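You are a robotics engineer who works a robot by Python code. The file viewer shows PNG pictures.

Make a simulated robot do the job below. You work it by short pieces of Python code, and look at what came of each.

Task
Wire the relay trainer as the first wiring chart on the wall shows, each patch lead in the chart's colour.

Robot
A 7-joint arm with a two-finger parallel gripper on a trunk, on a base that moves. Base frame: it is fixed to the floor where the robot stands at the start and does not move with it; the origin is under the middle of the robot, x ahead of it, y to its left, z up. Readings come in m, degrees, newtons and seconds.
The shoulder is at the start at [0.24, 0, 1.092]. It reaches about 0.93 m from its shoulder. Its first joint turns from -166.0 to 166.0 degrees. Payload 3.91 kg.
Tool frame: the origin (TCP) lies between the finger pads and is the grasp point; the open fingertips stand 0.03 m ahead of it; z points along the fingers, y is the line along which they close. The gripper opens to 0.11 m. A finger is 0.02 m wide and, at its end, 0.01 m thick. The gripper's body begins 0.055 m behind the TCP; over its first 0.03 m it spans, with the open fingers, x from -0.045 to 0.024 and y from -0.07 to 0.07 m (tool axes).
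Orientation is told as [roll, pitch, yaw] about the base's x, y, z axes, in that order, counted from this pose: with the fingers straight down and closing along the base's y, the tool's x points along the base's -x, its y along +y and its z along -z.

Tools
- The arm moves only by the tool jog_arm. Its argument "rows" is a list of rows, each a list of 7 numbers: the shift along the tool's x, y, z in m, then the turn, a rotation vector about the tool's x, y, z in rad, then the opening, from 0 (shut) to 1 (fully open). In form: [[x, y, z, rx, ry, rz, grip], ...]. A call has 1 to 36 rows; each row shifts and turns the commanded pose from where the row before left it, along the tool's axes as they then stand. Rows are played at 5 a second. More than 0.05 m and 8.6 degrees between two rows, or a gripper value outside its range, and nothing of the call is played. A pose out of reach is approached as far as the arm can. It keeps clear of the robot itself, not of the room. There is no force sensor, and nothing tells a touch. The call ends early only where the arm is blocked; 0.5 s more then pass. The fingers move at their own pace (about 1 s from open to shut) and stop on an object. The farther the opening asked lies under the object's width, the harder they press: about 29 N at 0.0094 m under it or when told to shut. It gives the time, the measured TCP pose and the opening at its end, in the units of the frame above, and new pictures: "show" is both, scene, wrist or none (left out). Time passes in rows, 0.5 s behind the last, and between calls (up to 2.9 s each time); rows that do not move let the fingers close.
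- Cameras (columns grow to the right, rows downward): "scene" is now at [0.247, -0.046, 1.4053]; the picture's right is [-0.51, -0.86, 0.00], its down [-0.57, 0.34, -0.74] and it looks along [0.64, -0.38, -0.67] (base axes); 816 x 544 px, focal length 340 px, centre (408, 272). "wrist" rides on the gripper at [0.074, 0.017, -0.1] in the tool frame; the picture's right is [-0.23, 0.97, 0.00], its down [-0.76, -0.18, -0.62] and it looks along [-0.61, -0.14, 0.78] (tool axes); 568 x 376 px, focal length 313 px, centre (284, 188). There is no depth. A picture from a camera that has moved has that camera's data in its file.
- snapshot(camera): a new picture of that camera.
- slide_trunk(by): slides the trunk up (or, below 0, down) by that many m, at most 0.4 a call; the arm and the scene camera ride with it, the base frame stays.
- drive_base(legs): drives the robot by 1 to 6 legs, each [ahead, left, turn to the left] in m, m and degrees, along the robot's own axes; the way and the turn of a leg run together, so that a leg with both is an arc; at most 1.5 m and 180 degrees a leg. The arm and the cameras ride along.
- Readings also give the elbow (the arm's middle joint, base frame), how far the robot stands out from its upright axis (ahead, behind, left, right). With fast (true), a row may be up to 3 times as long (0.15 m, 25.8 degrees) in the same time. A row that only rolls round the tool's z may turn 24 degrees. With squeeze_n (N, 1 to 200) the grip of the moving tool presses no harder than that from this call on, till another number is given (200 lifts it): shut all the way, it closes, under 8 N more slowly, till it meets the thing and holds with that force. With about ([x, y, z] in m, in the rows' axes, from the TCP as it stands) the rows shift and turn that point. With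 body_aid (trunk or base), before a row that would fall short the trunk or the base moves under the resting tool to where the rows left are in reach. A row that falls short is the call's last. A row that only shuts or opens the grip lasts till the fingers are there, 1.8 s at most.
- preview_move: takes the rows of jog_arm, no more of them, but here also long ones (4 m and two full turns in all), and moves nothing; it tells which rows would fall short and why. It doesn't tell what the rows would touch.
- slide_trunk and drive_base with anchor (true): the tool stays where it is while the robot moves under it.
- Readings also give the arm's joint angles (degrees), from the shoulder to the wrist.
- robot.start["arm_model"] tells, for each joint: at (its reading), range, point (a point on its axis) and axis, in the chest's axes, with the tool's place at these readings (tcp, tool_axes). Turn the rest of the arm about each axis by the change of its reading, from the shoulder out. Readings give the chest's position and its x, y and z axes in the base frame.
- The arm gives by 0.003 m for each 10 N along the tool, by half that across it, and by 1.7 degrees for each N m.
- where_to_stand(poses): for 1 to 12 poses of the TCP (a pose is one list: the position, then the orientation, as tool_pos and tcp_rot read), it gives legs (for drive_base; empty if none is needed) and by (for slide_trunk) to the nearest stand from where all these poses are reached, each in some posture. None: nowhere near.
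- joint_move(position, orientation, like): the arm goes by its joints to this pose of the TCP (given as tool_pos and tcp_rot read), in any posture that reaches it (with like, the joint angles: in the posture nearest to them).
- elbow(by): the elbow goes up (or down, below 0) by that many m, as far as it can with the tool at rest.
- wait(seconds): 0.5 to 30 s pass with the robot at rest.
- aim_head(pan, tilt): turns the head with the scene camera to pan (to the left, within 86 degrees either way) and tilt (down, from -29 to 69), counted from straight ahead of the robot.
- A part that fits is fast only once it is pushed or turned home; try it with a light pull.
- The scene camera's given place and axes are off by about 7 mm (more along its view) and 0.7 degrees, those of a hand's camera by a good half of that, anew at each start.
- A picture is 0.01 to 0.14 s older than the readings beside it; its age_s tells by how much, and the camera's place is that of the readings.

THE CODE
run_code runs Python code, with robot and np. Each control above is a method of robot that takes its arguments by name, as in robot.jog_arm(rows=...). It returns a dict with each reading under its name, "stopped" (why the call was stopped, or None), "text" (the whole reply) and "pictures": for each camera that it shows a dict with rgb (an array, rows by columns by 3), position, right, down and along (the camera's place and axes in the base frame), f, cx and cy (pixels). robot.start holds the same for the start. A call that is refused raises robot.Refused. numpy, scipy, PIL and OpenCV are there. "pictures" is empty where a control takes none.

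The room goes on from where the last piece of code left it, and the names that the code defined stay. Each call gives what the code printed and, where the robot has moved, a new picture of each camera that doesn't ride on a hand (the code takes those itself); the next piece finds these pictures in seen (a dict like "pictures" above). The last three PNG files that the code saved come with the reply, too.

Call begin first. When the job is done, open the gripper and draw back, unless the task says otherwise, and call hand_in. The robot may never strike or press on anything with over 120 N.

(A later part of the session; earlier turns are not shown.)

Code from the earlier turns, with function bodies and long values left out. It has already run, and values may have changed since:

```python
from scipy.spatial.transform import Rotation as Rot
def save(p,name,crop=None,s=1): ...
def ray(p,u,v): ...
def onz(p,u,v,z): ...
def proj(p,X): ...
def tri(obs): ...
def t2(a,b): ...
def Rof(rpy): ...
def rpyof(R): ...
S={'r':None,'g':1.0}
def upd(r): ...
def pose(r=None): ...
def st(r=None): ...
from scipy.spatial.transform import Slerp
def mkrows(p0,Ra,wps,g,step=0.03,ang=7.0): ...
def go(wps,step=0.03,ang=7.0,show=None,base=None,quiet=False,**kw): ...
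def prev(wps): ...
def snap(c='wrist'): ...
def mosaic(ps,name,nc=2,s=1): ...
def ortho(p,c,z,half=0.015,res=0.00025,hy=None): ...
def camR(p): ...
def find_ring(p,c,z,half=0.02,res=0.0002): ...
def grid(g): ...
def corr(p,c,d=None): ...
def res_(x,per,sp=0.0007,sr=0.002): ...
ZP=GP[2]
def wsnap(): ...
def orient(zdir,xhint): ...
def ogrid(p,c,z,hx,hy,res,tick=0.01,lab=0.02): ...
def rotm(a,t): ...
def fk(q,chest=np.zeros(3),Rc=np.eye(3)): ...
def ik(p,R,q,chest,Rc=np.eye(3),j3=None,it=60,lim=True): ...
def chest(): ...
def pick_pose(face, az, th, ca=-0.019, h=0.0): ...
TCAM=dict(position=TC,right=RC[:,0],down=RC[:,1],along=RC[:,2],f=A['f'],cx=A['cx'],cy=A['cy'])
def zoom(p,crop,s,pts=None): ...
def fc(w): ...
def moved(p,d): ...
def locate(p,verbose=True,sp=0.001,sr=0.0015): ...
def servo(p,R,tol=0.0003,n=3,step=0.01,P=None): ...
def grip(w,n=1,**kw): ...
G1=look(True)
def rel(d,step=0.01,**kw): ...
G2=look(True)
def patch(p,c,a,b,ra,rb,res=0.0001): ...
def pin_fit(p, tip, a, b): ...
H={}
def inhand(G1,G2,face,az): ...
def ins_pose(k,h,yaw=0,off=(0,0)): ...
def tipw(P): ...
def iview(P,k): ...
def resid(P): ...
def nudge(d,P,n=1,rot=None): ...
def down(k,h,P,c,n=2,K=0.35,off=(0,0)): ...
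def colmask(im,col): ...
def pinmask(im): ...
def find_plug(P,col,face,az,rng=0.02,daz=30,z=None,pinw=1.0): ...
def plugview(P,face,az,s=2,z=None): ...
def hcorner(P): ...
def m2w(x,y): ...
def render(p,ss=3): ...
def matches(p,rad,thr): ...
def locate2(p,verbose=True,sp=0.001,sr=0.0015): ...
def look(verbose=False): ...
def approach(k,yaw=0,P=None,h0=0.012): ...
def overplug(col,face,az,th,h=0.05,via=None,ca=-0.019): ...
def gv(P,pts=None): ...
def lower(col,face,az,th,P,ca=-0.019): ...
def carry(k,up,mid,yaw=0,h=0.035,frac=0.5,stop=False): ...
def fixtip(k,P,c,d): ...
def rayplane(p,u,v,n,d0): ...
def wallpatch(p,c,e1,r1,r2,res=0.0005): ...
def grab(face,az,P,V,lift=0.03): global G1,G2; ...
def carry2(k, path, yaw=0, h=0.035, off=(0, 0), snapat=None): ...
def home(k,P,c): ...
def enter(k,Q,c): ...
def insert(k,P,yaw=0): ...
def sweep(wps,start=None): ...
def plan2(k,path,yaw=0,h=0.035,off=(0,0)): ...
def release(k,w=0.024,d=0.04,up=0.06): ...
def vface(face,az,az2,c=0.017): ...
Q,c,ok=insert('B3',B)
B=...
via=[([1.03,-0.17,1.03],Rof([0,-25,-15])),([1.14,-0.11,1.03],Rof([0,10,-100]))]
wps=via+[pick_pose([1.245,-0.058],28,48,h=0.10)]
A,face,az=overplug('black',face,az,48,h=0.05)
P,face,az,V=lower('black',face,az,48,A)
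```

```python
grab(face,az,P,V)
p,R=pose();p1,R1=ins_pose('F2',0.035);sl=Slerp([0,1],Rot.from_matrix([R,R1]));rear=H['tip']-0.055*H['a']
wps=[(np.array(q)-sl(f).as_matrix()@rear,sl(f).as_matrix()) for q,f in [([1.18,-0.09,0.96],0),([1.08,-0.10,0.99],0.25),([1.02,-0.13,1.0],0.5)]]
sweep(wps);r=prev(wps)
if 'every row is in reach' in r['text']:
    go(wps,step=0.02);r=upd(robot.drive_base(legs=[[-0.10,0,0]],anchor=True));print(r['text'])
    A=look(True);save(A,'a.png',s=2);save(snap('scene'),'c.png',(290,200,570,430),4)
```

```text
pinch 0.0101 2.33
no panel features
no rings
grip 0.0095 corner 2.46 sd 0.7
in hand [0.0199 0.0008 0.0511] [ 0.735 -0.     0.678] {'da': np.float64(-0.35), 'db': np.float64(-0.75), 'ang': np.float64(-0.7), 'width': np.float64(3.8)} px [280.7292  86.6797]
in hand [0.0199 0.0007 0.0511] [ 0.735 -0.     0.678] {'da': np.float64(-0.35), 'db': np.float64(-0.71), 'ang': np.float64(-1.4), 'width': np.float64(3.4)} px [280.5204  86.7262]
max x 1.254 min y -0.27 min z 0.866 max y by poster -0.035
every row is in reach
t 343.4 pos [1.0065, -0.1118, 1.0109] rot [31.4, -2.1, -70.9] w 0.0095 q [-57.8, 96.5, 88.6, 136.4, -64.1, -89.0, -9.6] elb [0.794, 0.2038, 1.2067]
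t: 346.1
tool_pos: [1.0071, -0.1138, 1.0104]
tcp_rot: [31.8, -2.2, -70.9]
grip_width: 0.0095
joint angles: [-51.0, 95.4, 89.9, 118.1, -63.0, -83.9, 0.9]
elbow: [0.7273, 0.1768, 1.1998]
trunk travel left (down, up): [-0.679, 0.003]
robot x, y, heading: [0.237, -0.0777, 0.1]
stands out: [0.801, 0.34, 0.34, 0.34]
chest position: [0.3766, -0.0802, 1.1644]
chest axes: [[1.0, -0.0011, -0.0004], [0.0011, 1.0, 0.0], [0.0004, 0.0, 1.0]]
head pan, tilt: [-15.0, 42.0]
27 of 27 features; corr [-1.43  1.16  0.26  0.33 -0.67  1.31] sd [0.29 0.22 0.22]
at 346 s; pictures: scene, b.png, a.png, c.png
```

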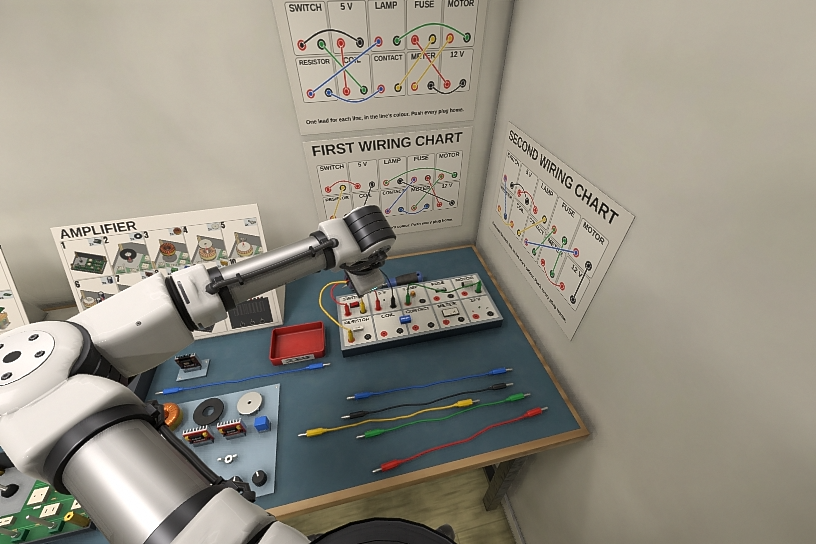

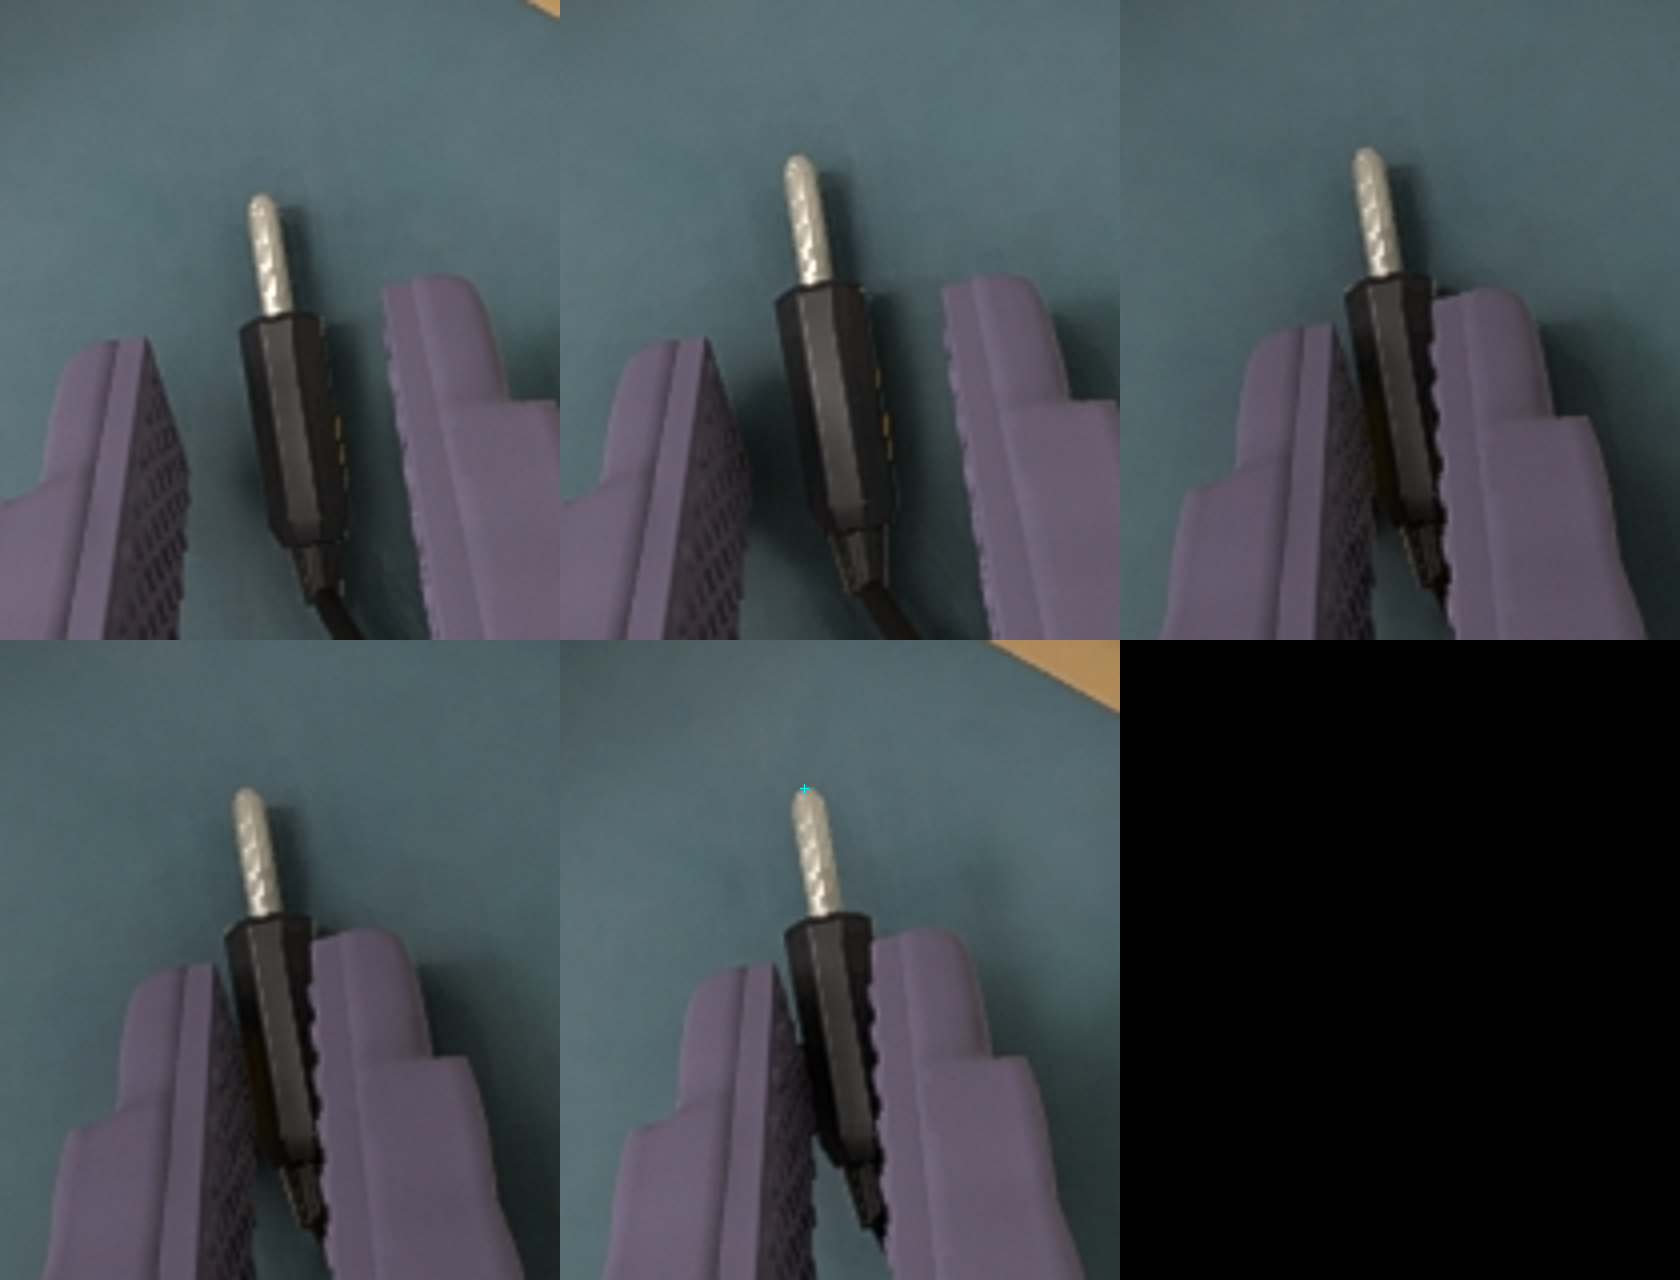

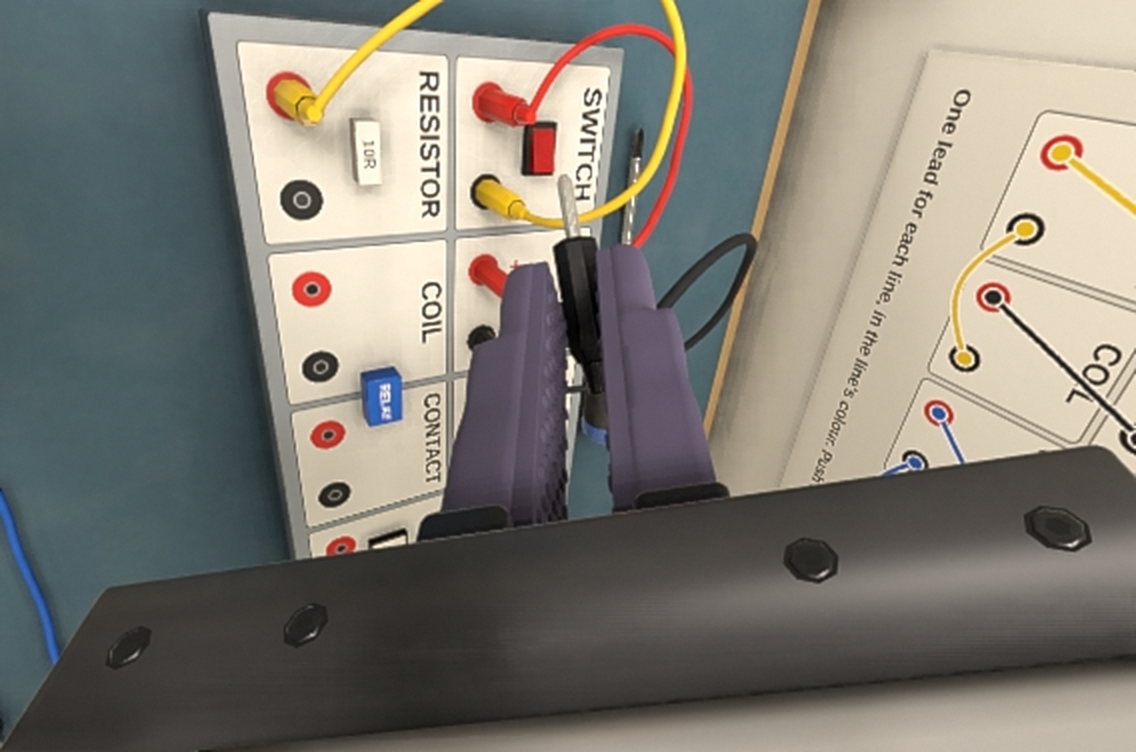

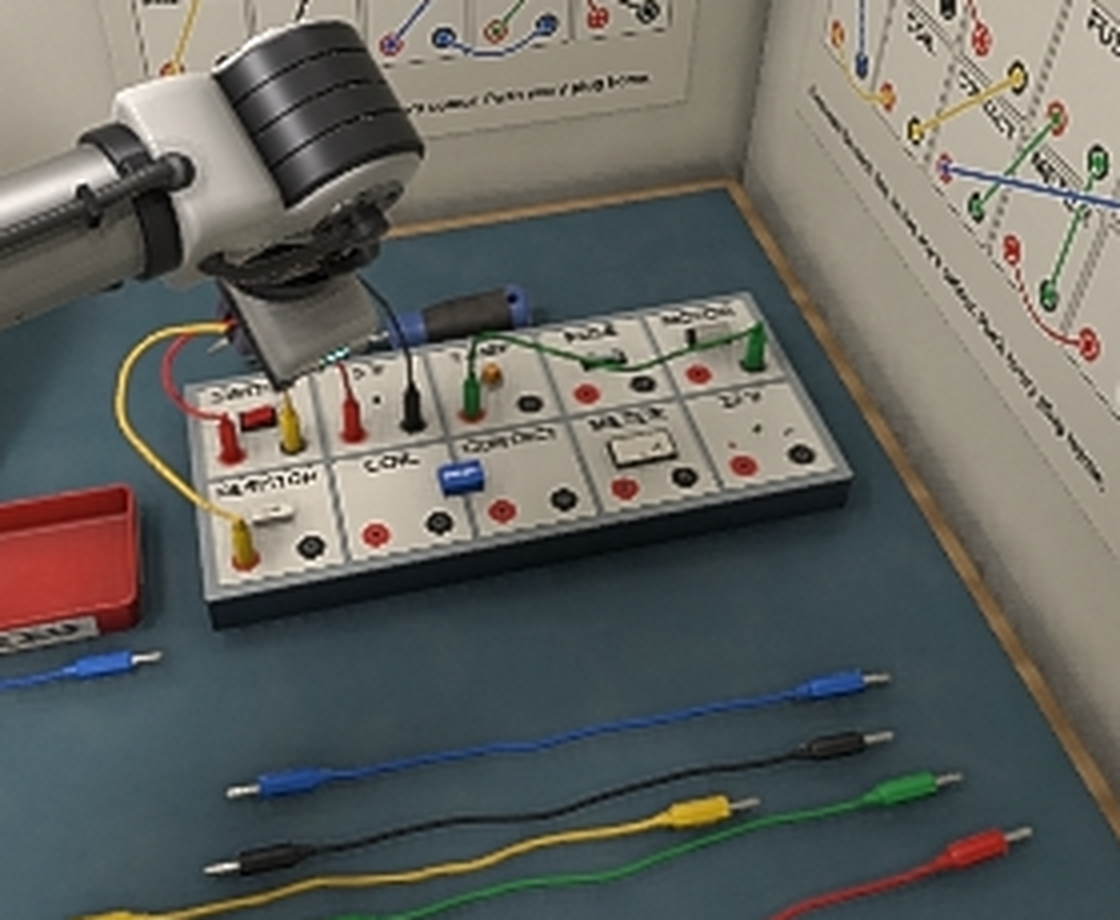

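```python
G1=moved(G1,np.array([0,0,0.0024-hcorner(G1),0,0,0]));inhand(G1,G2,face,az)
def grab(face,az,P,V,lift=0.03):
    global G1,G2
    grip(0,3,squeeze_n=3);P=look();V.append(gv(P));w=S['r']['grip_width'];hp=hcorner(P);print('pinch',w,round(hp*1000,2))
    if not 0.0095<w<0.0125: mosaic(V,'b.png',nc=3);raise Exception('odd width')
    nudge([0,0,-0.0026-float(np.clip(hp,0.001,0.004))],P,3);Pp=look();grip(0,2,squeeze_n=200);G1=look(True);V.append(gv(G1));hc=hcorner(G1)
    sd=np.sqrt(G1['cov'][2,2]) if 'cov' in G1 else 0.0007
    print('grip',S['r']['grip_width'],'corner',round(hcorner(Pp)*1000,2),round(hc*1000,2),'sd',round(sd*1000,2))
    if 'cov' not in G1:
        h2=0.5*(hc+hcorner(Pp));h2=max(h2,-0.0004) if h2<0 else h2-min(0.0003,0.4*h2)
        G1=moved(G1,np.array([0,0,h2-hc,0,0,0]))
    rel([0,0,lift],quiet=True);G2=look();inhand(G1,G1,face,az);y1=H['tip'][1];t1=H['tip'].copy();inhand(G1,G2,face,az)
    if np.linalg.norm(H['tip']-t1)>0.0008:print('pin fits differ');H['tip']=t1
    H['tip'][1]=(y1+H['tip'][1]+0.0007)/3
    V.append(gv(G2,[proj(TCAM,H['tip'])]));mosaic(V,'b.png',nc=3)
path=[([0.98,-0.14,0.97],0.5)]
B=carry2('F2',path,yaw=0)
```

```text
in hand [0.0192 0.0006 0.0528] [ 0.735 -0.     0.678] {'da': np.float64(0.25), 'db': np.float64(-0.58), 'ang': np.float64(-0.6), 'width': np.float64(3.8)} px [280.7376  86.8242]
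every row is in reach
t 347.7 pos [0.9559, -0.1274, 0.973] rot [25.7, -29.0, -42.8] w 0.0095 q [-58.0, 81.4, 91.3, 131.8, -45.9, -85.1, -37.8] elb [0.6965, 0.205, 1.1093]
t 349.6 pos [0.9629, -0.163, 0.9202] rot [0.1, -47.4, -0.3] w 0.0095 q [-56.7, 63.4, 97.7, 131.2, -19.8, -86.4, -70.0] elb [0.6812, 0.1664, 0.9968]
t 350.6 pos [0.9629, -0.163, 0.9198] rot [0.2, -47.4, -0.4] w 0.0095 q [-54.2, 76.7, 102.8, 131.3, -24.8, -81.3, -82.4] elb [0.7093, 0.1853, 1.0737]
29 of 29 features; corr [ 0.7   0.18 -0.41  2.67 -0.71  0.3 ] sd [0.09 0.11 0.1 ]
at 351 s; pictures: scene, b.png, a.png, c.png
```

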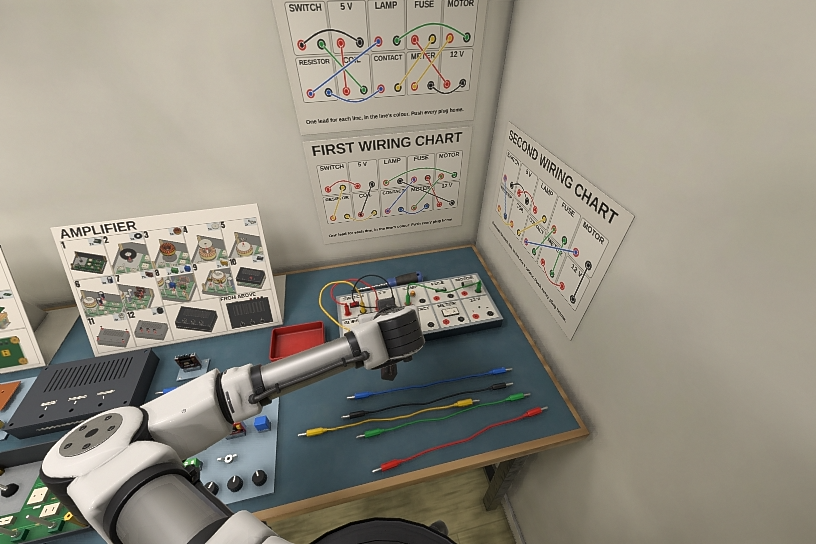

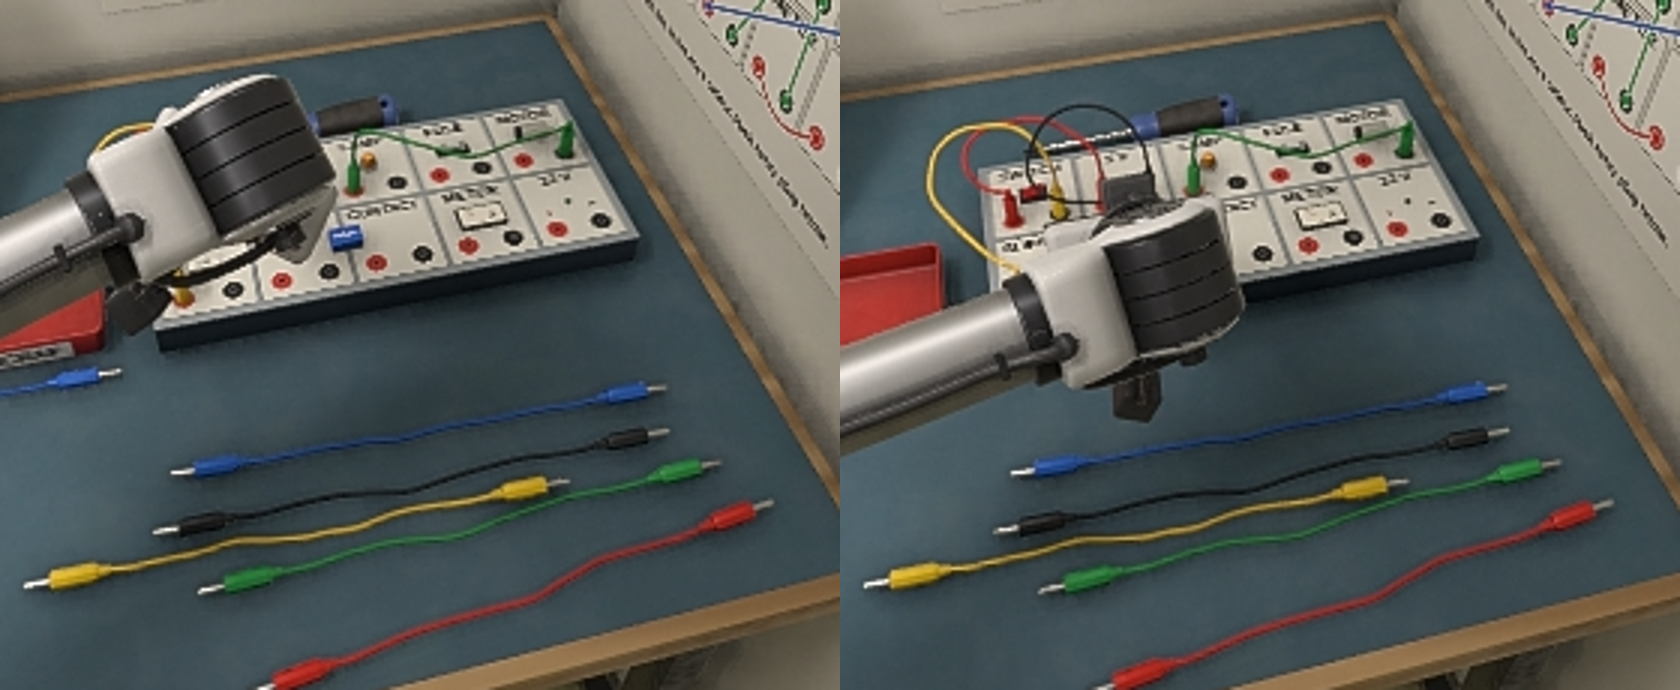

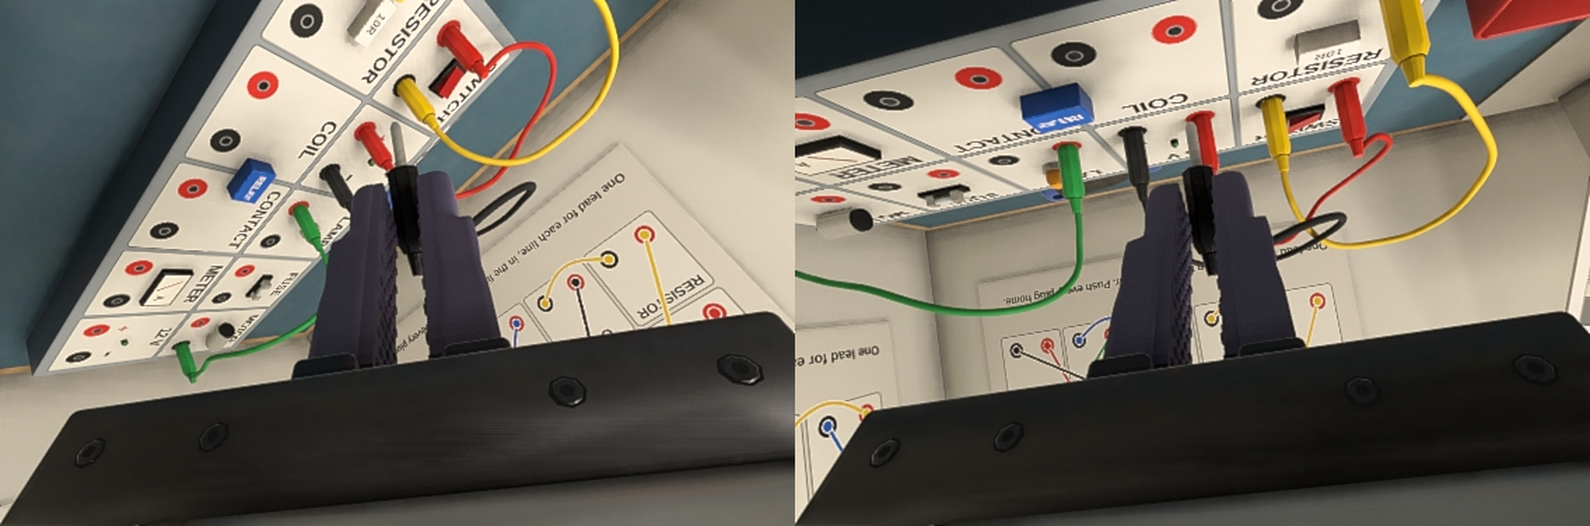

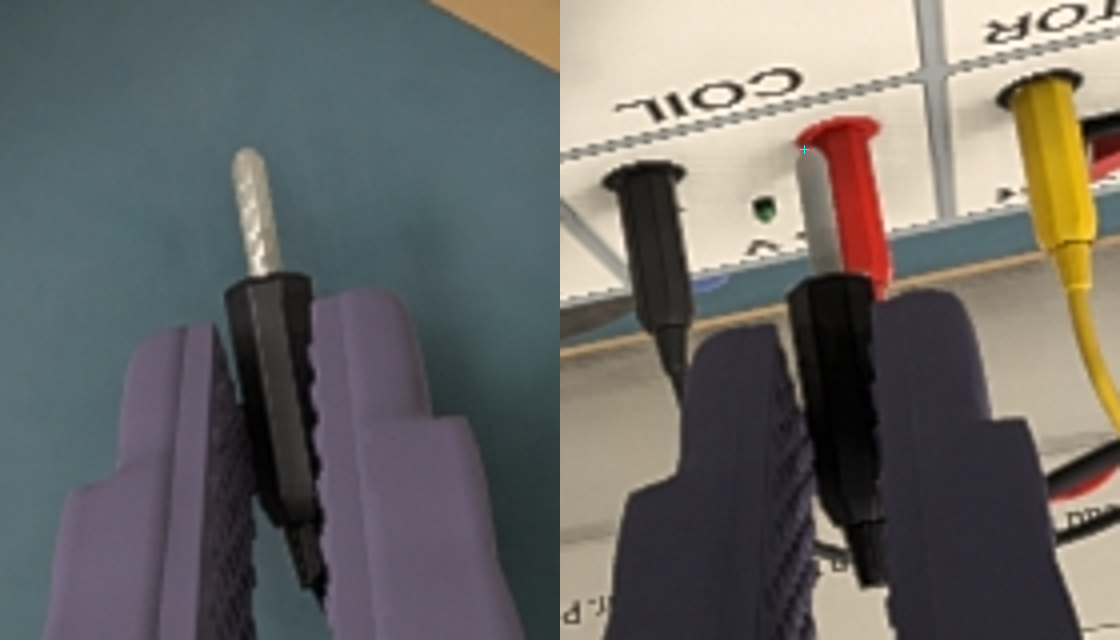

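```python
upd(robot.elbow(by=0.09));st();H['tip'][1]=0.0008
Q,c,ok=insert('F2',look());st()
if ok: A,B=release('F2')
```

```text
t 351.8 pos [0.963, -0.1628, 0.9202] rot [0.2, -47.4, -0.4] w 0.0095 q [-50.5, 90.6, 108.1, 131.5, -29.2, -75.0, -95.0] elb [0.7331, 0.1758, 1.1528]
tip at [-0.15  0.52 12.68] axis [-0.07 -0.23] 21
h 7.0: tip at [-0.43  0.51  7.3 ] cmd [0. 0. 7.] axis [-0.1  -0.24] 21 rings, w 0.0095
h 3.0: tip at [0.56 0.58 2.76] cmd [0. 0. 3.] axis [-0.05 -0.12] 21 rings, w 0.0095
h -4.0: tip at [-0.26  0.11 -3.74] cmd [ 0.  0. -4.] axis [ 0.02 -0.27] 17 rings, w 0.0095
h -11.0: tip at [-0.27  0.11 -9.09] cmd [  0.   0. -11.] axis [ 0.17 -0.21] 13 rings, w 0.0095
h -17.0: tip at [ -0.17   0.04 -12.68] cmd [  0.   0. -17.] axis [ 0.63 -0.22] 10 rings, w 0.0095
h -22.5: tip at [ -0.04   0.1  -17.31] cmd [  0.    0.  -22.5] axis [ 0.66 -0.23] 7 rings, w 0.0095
h -24.8: tip at [  0.09   0.1  -17.33] cmd [  0.    0.  -24.8] axis [ 0.81 -0.23] 7 rings, w 0.0095
h -18.1: tip at [  0.04   0.1  -17.35] cmd [  0.     0.   -18.13] axis [ 0.18 -0.19] 7 rings, w 0.0095
home
t 359.4 pos [0.9605, -0.1633, 0.8682] rot [-0.3, -47.5, 0.5] w 0.0095 q [-49.9, 85.4, 114.1, 128.7, -21.4, -74.2, -97.0] elb [0.7308, 0.1733, 1.1117]
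t 362.9 pos [0.9168, -0.1635, 0.9555] rot [-0.1, -46.9, 0.3] w 0.0249 q [-53.1, 92.0, 104.0, 140.5, -32.8, -81.7, -96.6] elb [0.7215, 0.1882, 1.1672]
at 363 s; pictures: scene, b.png, c.png, a.png
```

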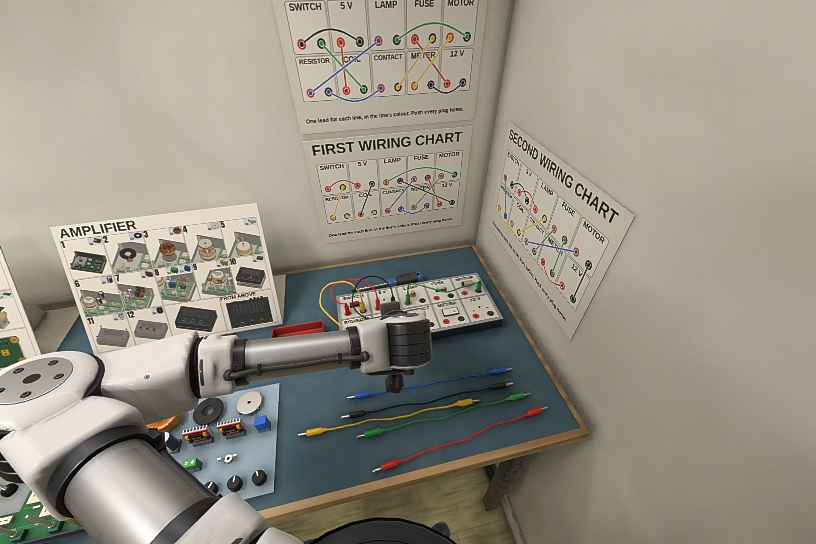

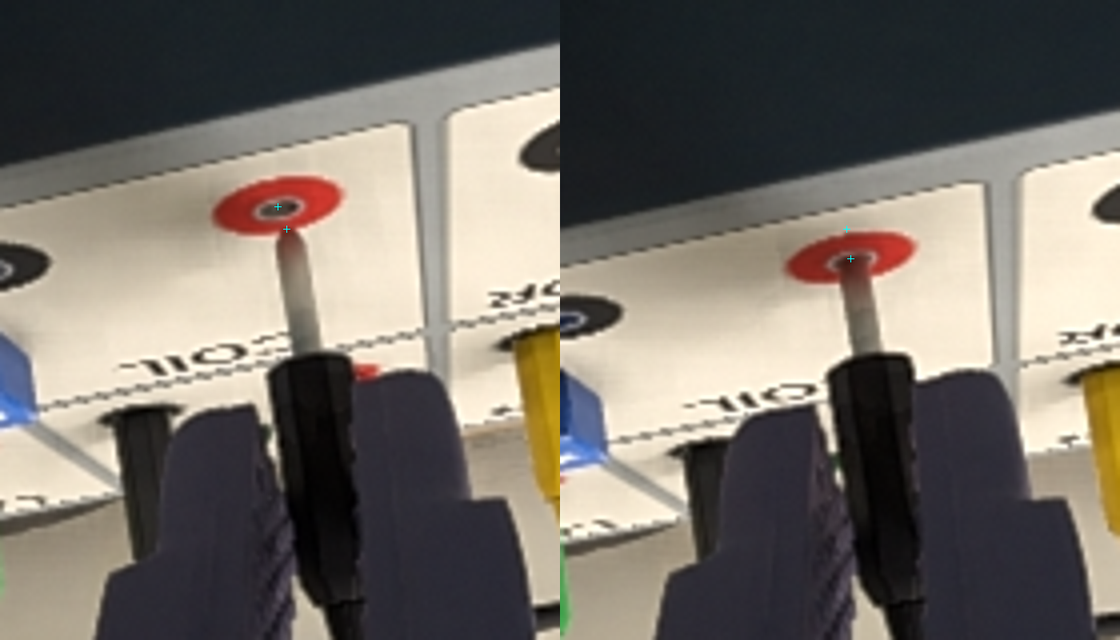

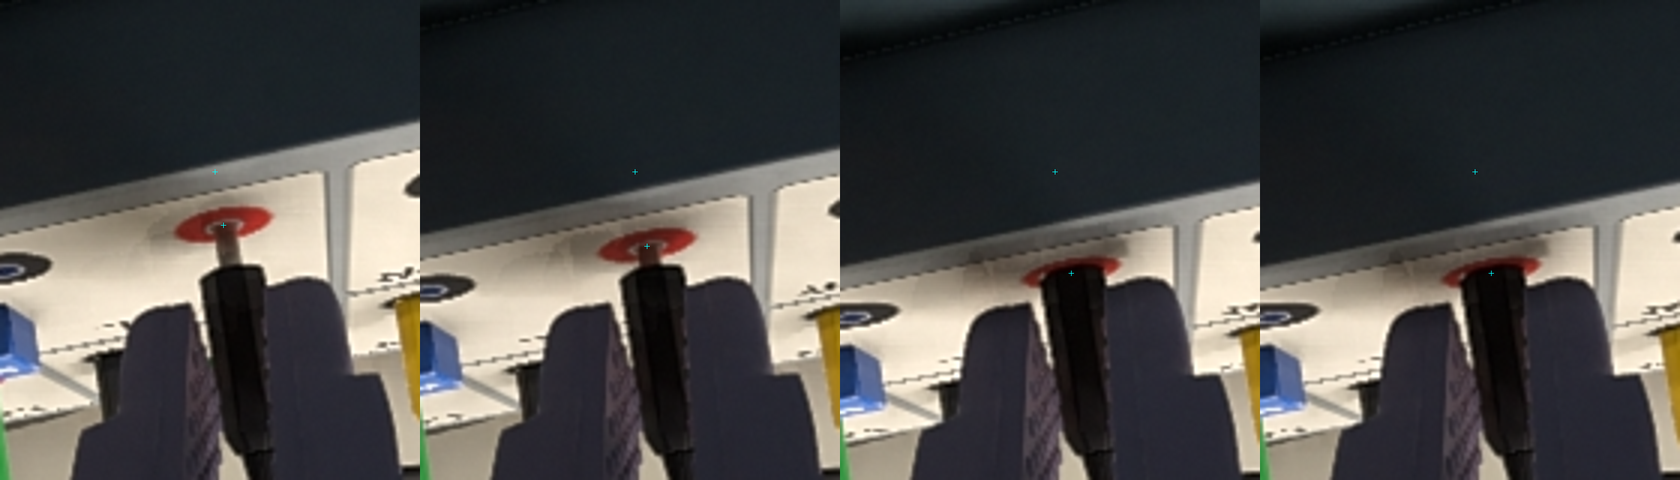

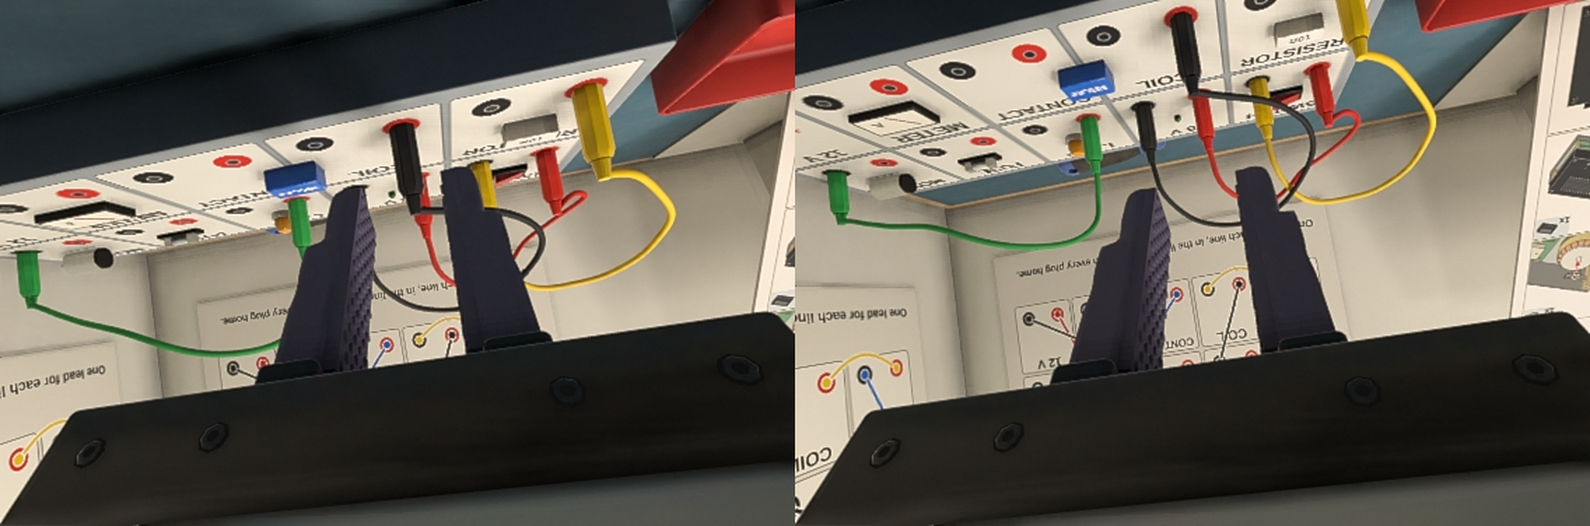

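```python
wps=[([0.96,-0.25,1.03],Rof([0,-15,0])),([1.03,-0.33,1.02],Rof([0,20,0]))];prev(wps);sweep(wps)
grip(0.11,1);go(wps)
A=look(True);save(A,'a.png',s=2)
```

```text
every row is in reach
max x 1.172 min y -0.402 min z 0.945 max y by poster -0.247
t 366.8 pos [1.0293, -0.3288, 1.0196] rot [0.1, 19.7, -0.2] w 0.1101 q [-5.4, 92.0, 84.6, 54.6, -104.0, -108.2, -52.4] elb [0.8414, -0.0807, 1.178]
44 of 44 features; corr [-0.36  0.12  0.63 -1.59  0.63  0.54] sd [0.27 0.19 0.07]
at 367 s; pictures: scene, a.png
```

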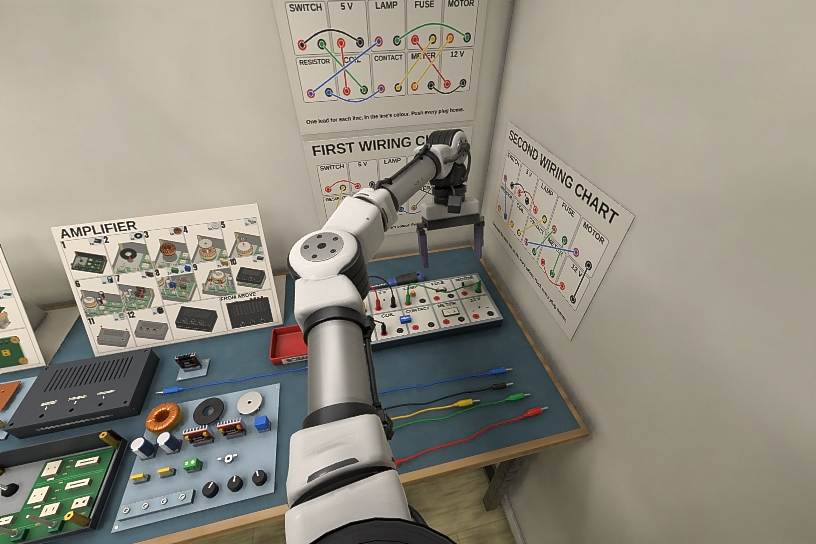

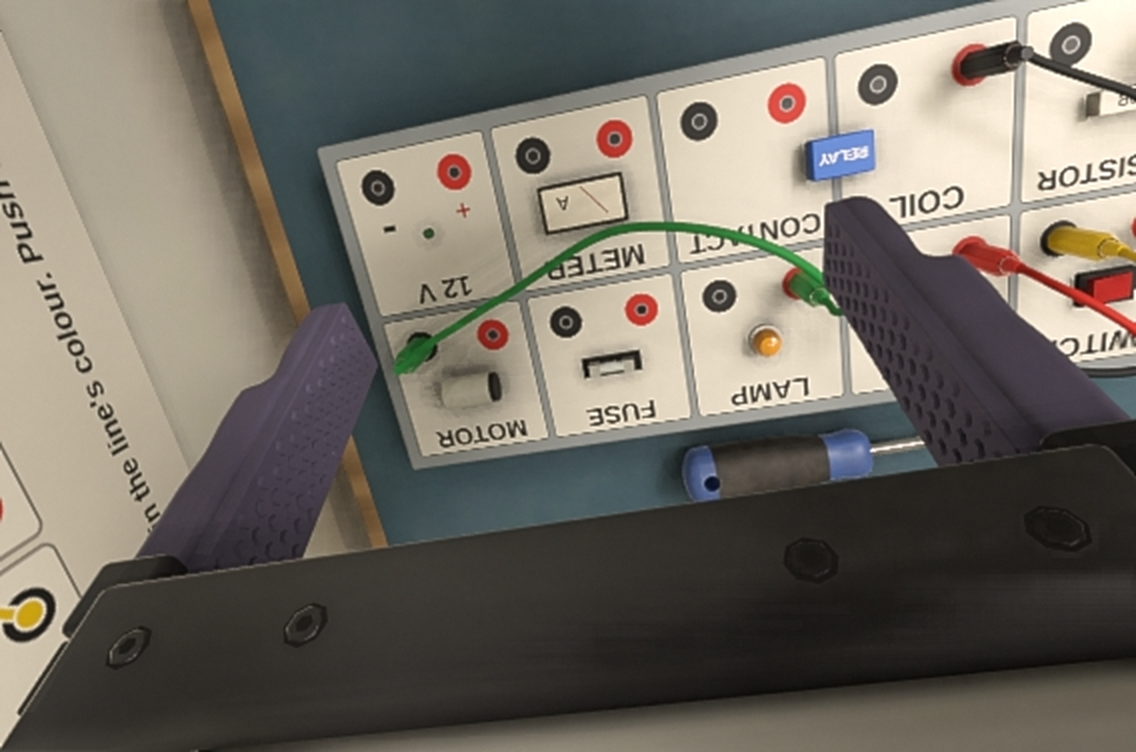

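```python
Rp=Rof([0,-25,0])
def tipat(x,y,h,R): return (np.array([x,y,ZP+h])-0.03*R[:,2],R)
grip(0.004,1,squeeze_n=200)
go([([0.97,-0.335,0.99],Rof([0,-10,0])),tipat(0.985,-0.335,0.028,Rp)],step=0.02)
V=[wsnap()]
go([tipat(1.03,-0.335,0.04,Rp),tipat(1.07,-0.335,0.05,Rp)],step=0.01);V.append(wsnap())
go([tipat(1.10,-0.335,0.042,Rp),tipat(1.122,-0.335,0.032,Rp)],step=0.008);V.append(wsnap())
go([tipat(1.04,-0.335,0.06,Rp)],step=0.015);V.append(wsnap())
go([([0.97,-0.32,1.03],Rof([0,10,0]))]);V.append(wsnap())
mosaic(V,'a.png',s=1.3)
```

```text
t 370.8 pos [0.9719, -0.3375, 0.8946] rot [-0.3, -25.1, 0.4] w 0.0044 q [-20.7, 87.2, 101.2, 105.8, -58.7, -79.1, -91.0] elb [0.8255, 0.0134, 1.1467]
t 373.2 pos [1.058, -0.3331, 0.9121] rot [0.3, -25.0, 0.1] w 0.0044 q [-17.4, 86.8, 97.4, 89.2, -62.3, -76.2, -77.0] elb [0.831, -0.0069, 1.146]
t 375.2 pos [1.1104, -0.3361, 0.8924] rot [-0.2, -24.9, -0.2] w 0.0044 q [-13.2, 84.0, 96.4, 75.9, -62.5, -71.8, -68.4] elb [0.8326, -0.0339, 1.1297]
t 376.9 pos [1.026, -0.3357, 0.9239] rot [-0.1, -25.0, -0.1] w 0.0044 q [-19.6, 87.3, 95.4, 96.6, -61.9, -79.9, -80.5] elb [0.83, 0.0083, 1.1426]
t 379.3 pos [0.9692, -0.3207, 1.0289] rot [0.0, 10.2, 0.0] w 0.0044 q [-17.1, 92.5, 82.4, 83.0, -101.1, -101.9, -67.9] elb [0.8298, -0.0071, 1.1784]
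at 379 s; pictures: scene, a.png
```

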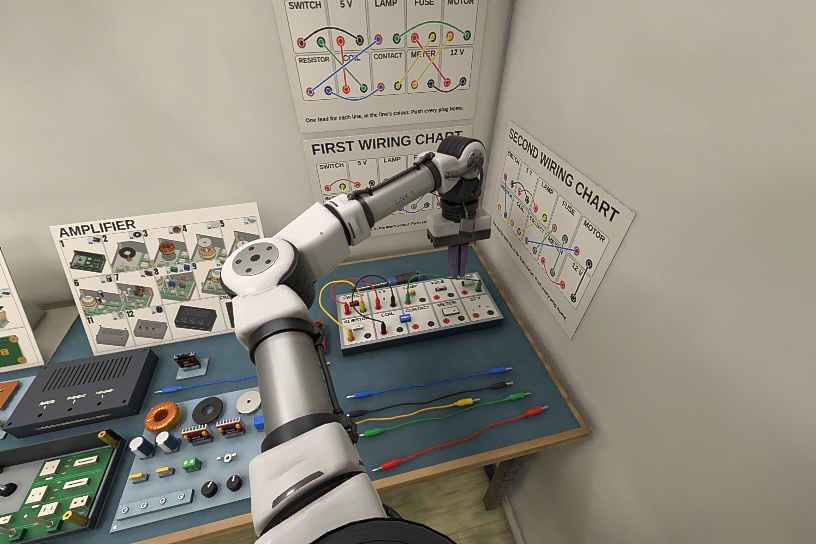

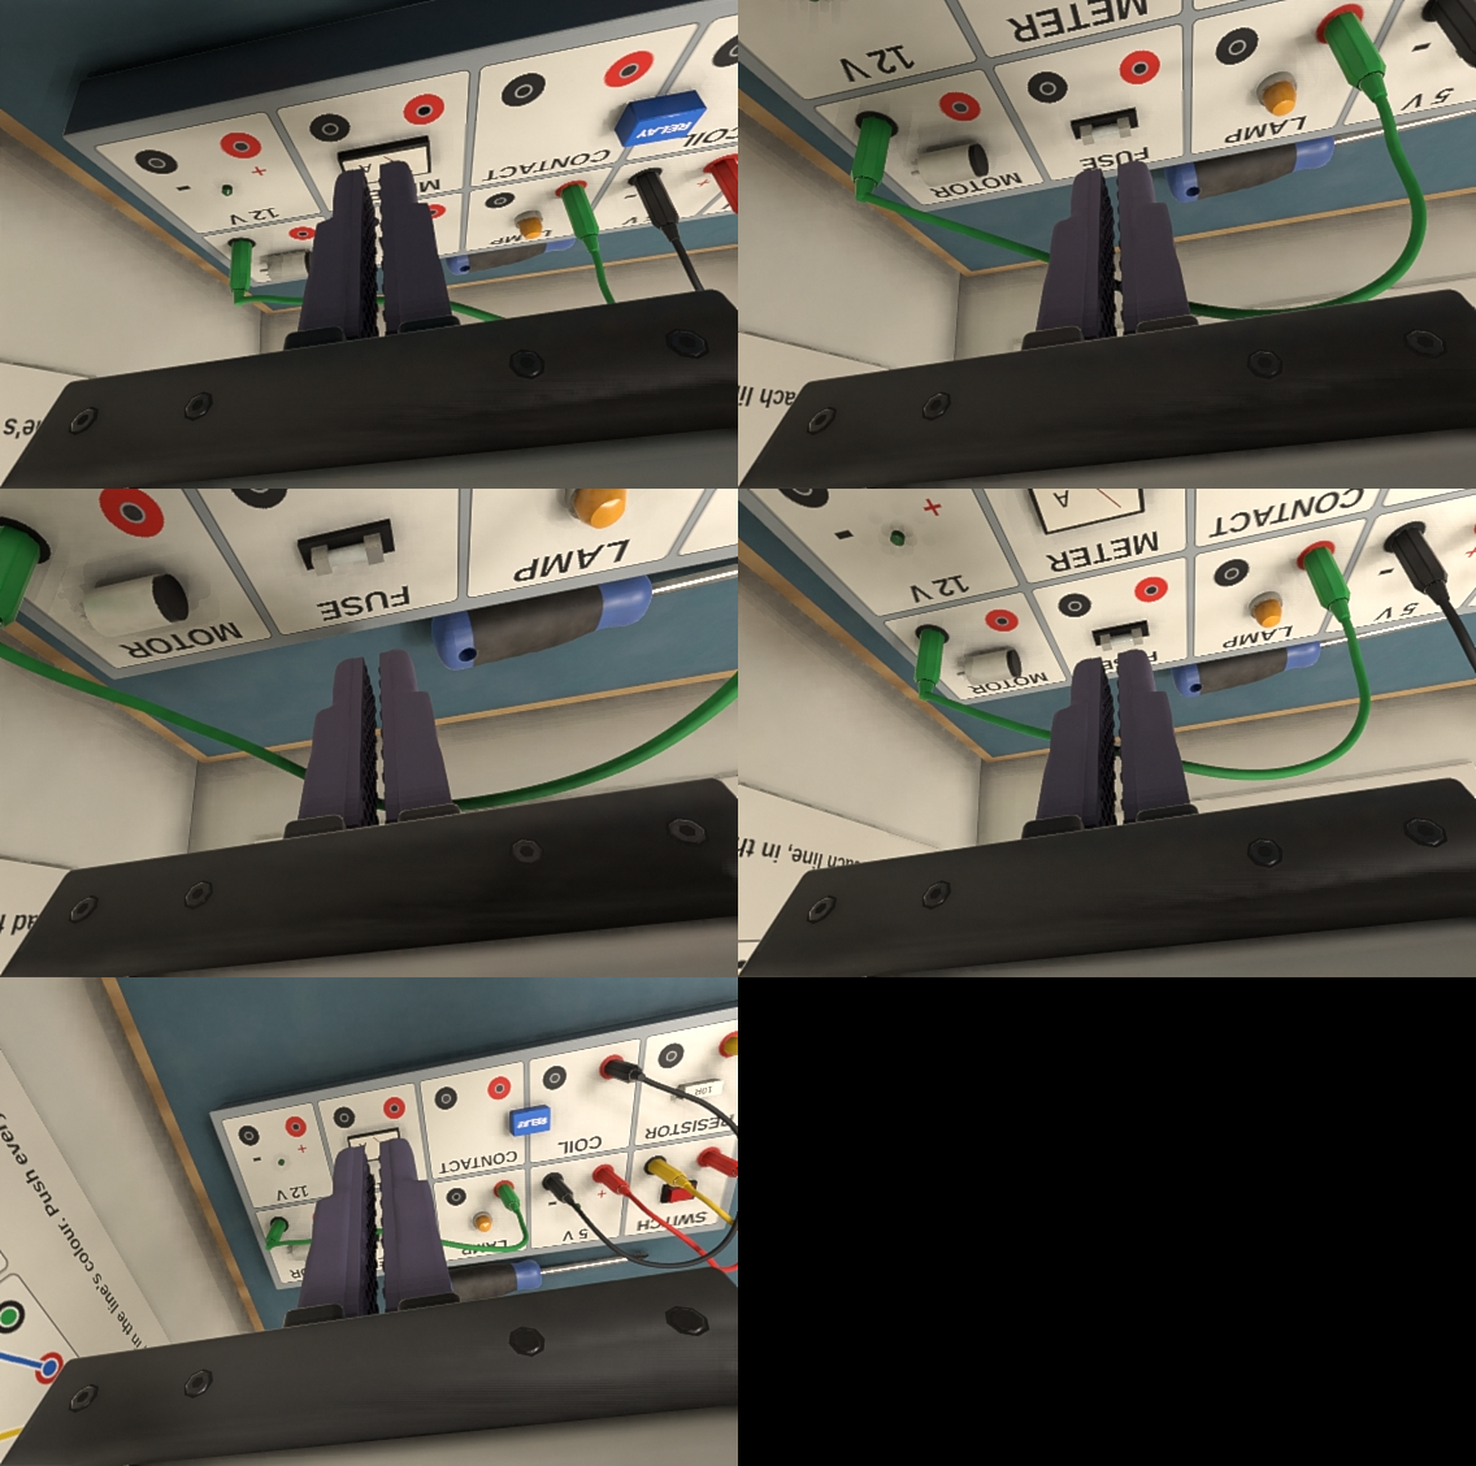

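```python
Rp=Rof([0,-10,0]);Rq=Rof([0,8,0])
wps=[tipat(1.02,-0.335,0.04,Rp),tipat(1.09,-0.335,0.028,Rp),tipat(1.113,-0.335,0.018,Rq)];prev(wps)
go(wps[:1],step=0.02);go(wps[1:],step=0.01);upd(robot.wait(seconds=2));V=[wsnap()]
go([tipat(1.04,-0.335,0.035,Rp)],step=0.015);V.append(wsnap())
go([([1.0,-0.32,1.03],Rof([0,15,0]),0.6)]);V.append(wsnap());V.append(zoom(snap('scene'),(300,220,584,408),2))
mosaic(V,'a.png',s=1.3)
```

```text
every row is in reach
t 381.1 pos [1.0178, -0.3319, 0.906] rot [0.2, -10.3, 0.2] w 0.0044 q [-17.6, 86.8, 94.0, 88.3, -77.0, -82.8, -72.1] elb [0.8307, -0.0045, 1.1362]
t 384.5 pos [1.1162, -0.3374, 0.8839] rot [-0.1, 8.0, 0.0] w 0.0044 q [9.0, 84.3, 88.1, 24.0, -90.3, -92.2, -33.0] elb [0.8243, -0.1692, 1.1181]
t 388.2 pos [1.0351, -0.3359, 0.9021] rot [0.0, -10.2, 0.1] w 0.0044 q [-15.9, 87.1, 94.2, 83.6, -78.0, -81.8, -69.2] elb [0.8312, -0.0166, 1.1316]
t 390.4 pos [1.0004, -0.3179, 1.0282] rot [0.0, 15.2, -0.4] w 0.0661 q [-12.8, 94.2, 84.4, 70.4, -105.3, -104.6, -60.0] elb [0.8334, -0.0355, 1.1836]
at 390 s; pictures: scene, a.png
```

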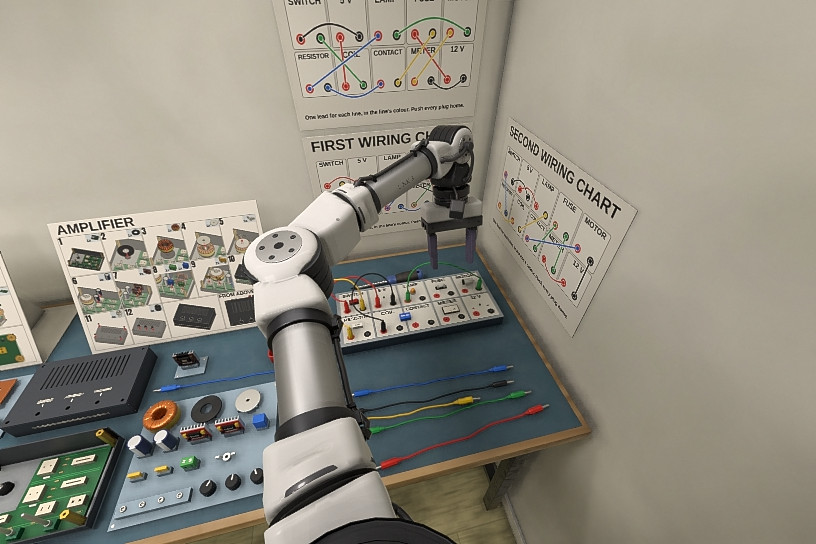

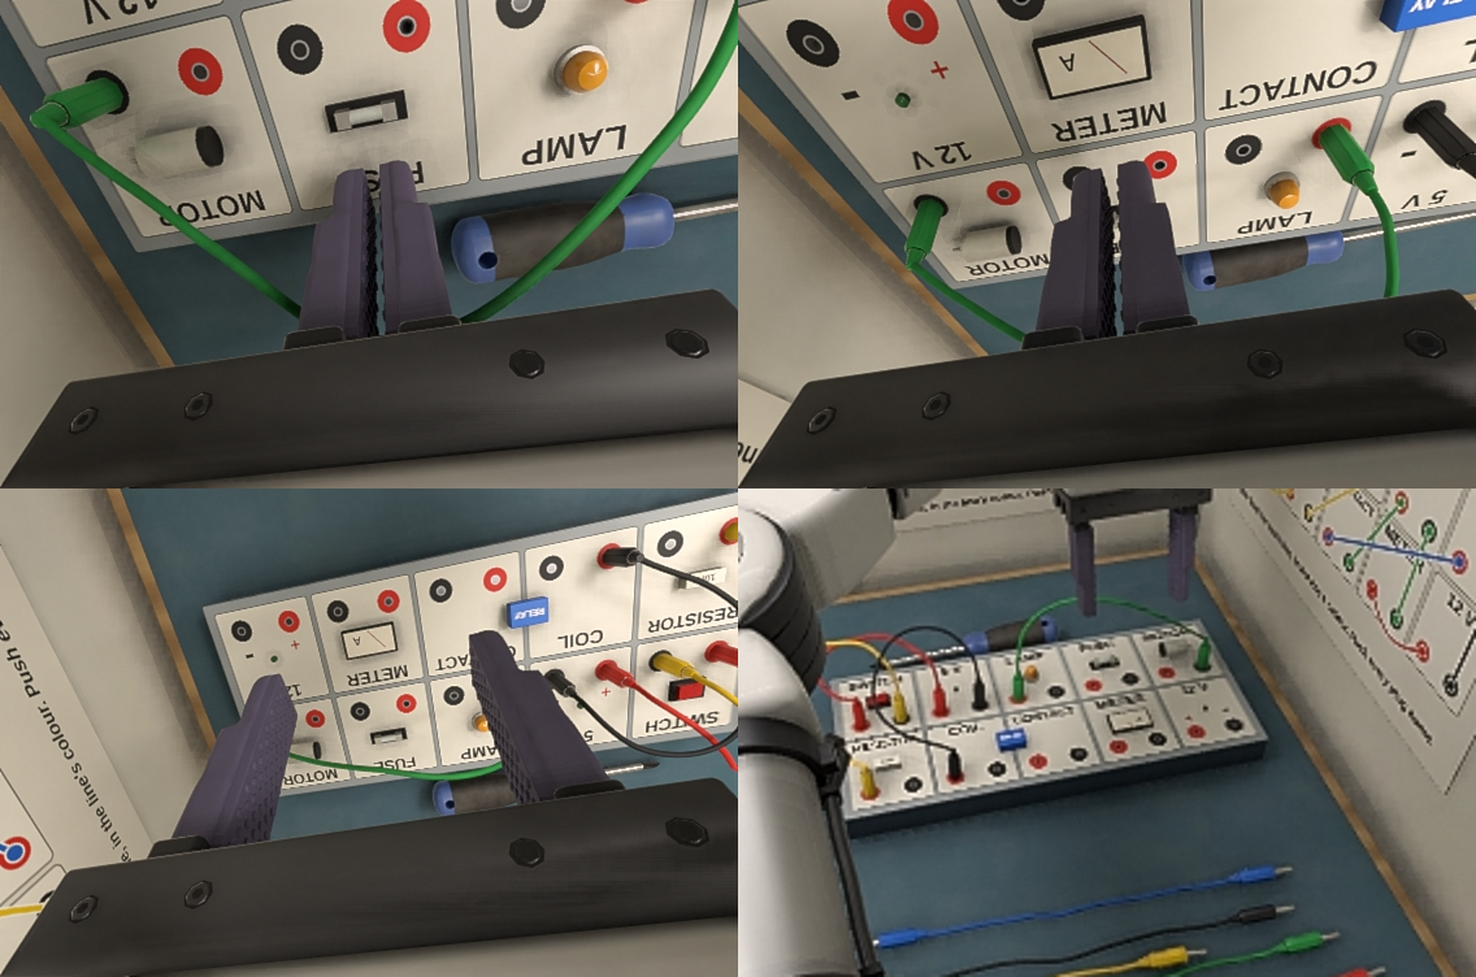

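```python
S['g']=0.024/0.11
via=[([0.90,-0.33,1.0],Rof([0,15,45])),([0.85,-0.37,0.95],Rof([0,35,75]))]
wps=via+[pick_pose([0.843,-0.406],-93,42,h=0.05),pick_pose([0.843,-0.406],-93,42,h=0.0)];prev(wps);sweep(wps)
upd(robot.elbow(by=0.06));st()
A,face,az=overplug('blue',[0.843,-0.406],-93,42,via=via)
```

```text
every row is in reach
max x 1.124 min y -0.399 min z 0.831 max y by poster None
t 391.4 pos [0.9994, -0.3172, 1.0278] rot [0.0, 15.1, -0.4] w 0.0661 q [-12.4, 105.0, 99.7, 70.3, -119.9, -94.7, -55.8] elb [0.8235, -0.0395, 1.2394]
t 393.1 pos [0.9009, -0.3304, 1.001] rot [0.1, 15.2, 45.2] w 0.0241 q [-25.4, 108.0, 99.1, 101.4, -120.3, -71.4, -114.4] elb [0.8038, 0.0375, 1.2648]
t 394.7 pos [0.8489, -0.371, 0.9494] rot [0.0, 34.8, 74.9] w 0.0241 q [-31.7, 101.8, 104.2, 115.6, -114.8, -41.5, -145.2] elb [0.7978, 0.079, 1.2255]
t 395.8 pos [0.8451, -0.3715, 0.8772] rot [0.0, 47.9, 87.4] w 0.0241 q [-34.9, 94.6, 116.1, 119.0, -99.1, -18.2, -157.6] elb [0.7923, 0.0997, 1.1731]
6 of 6 features; corr [ 0.43 -0.98 -0.3  -0.39  0.89 -0.08] sd [0.31 0.31 0.34]
plug blue score 1.26 [ 0.8431 -0.4058] -95.0
at 396 s; pictures: scene, a.png
```

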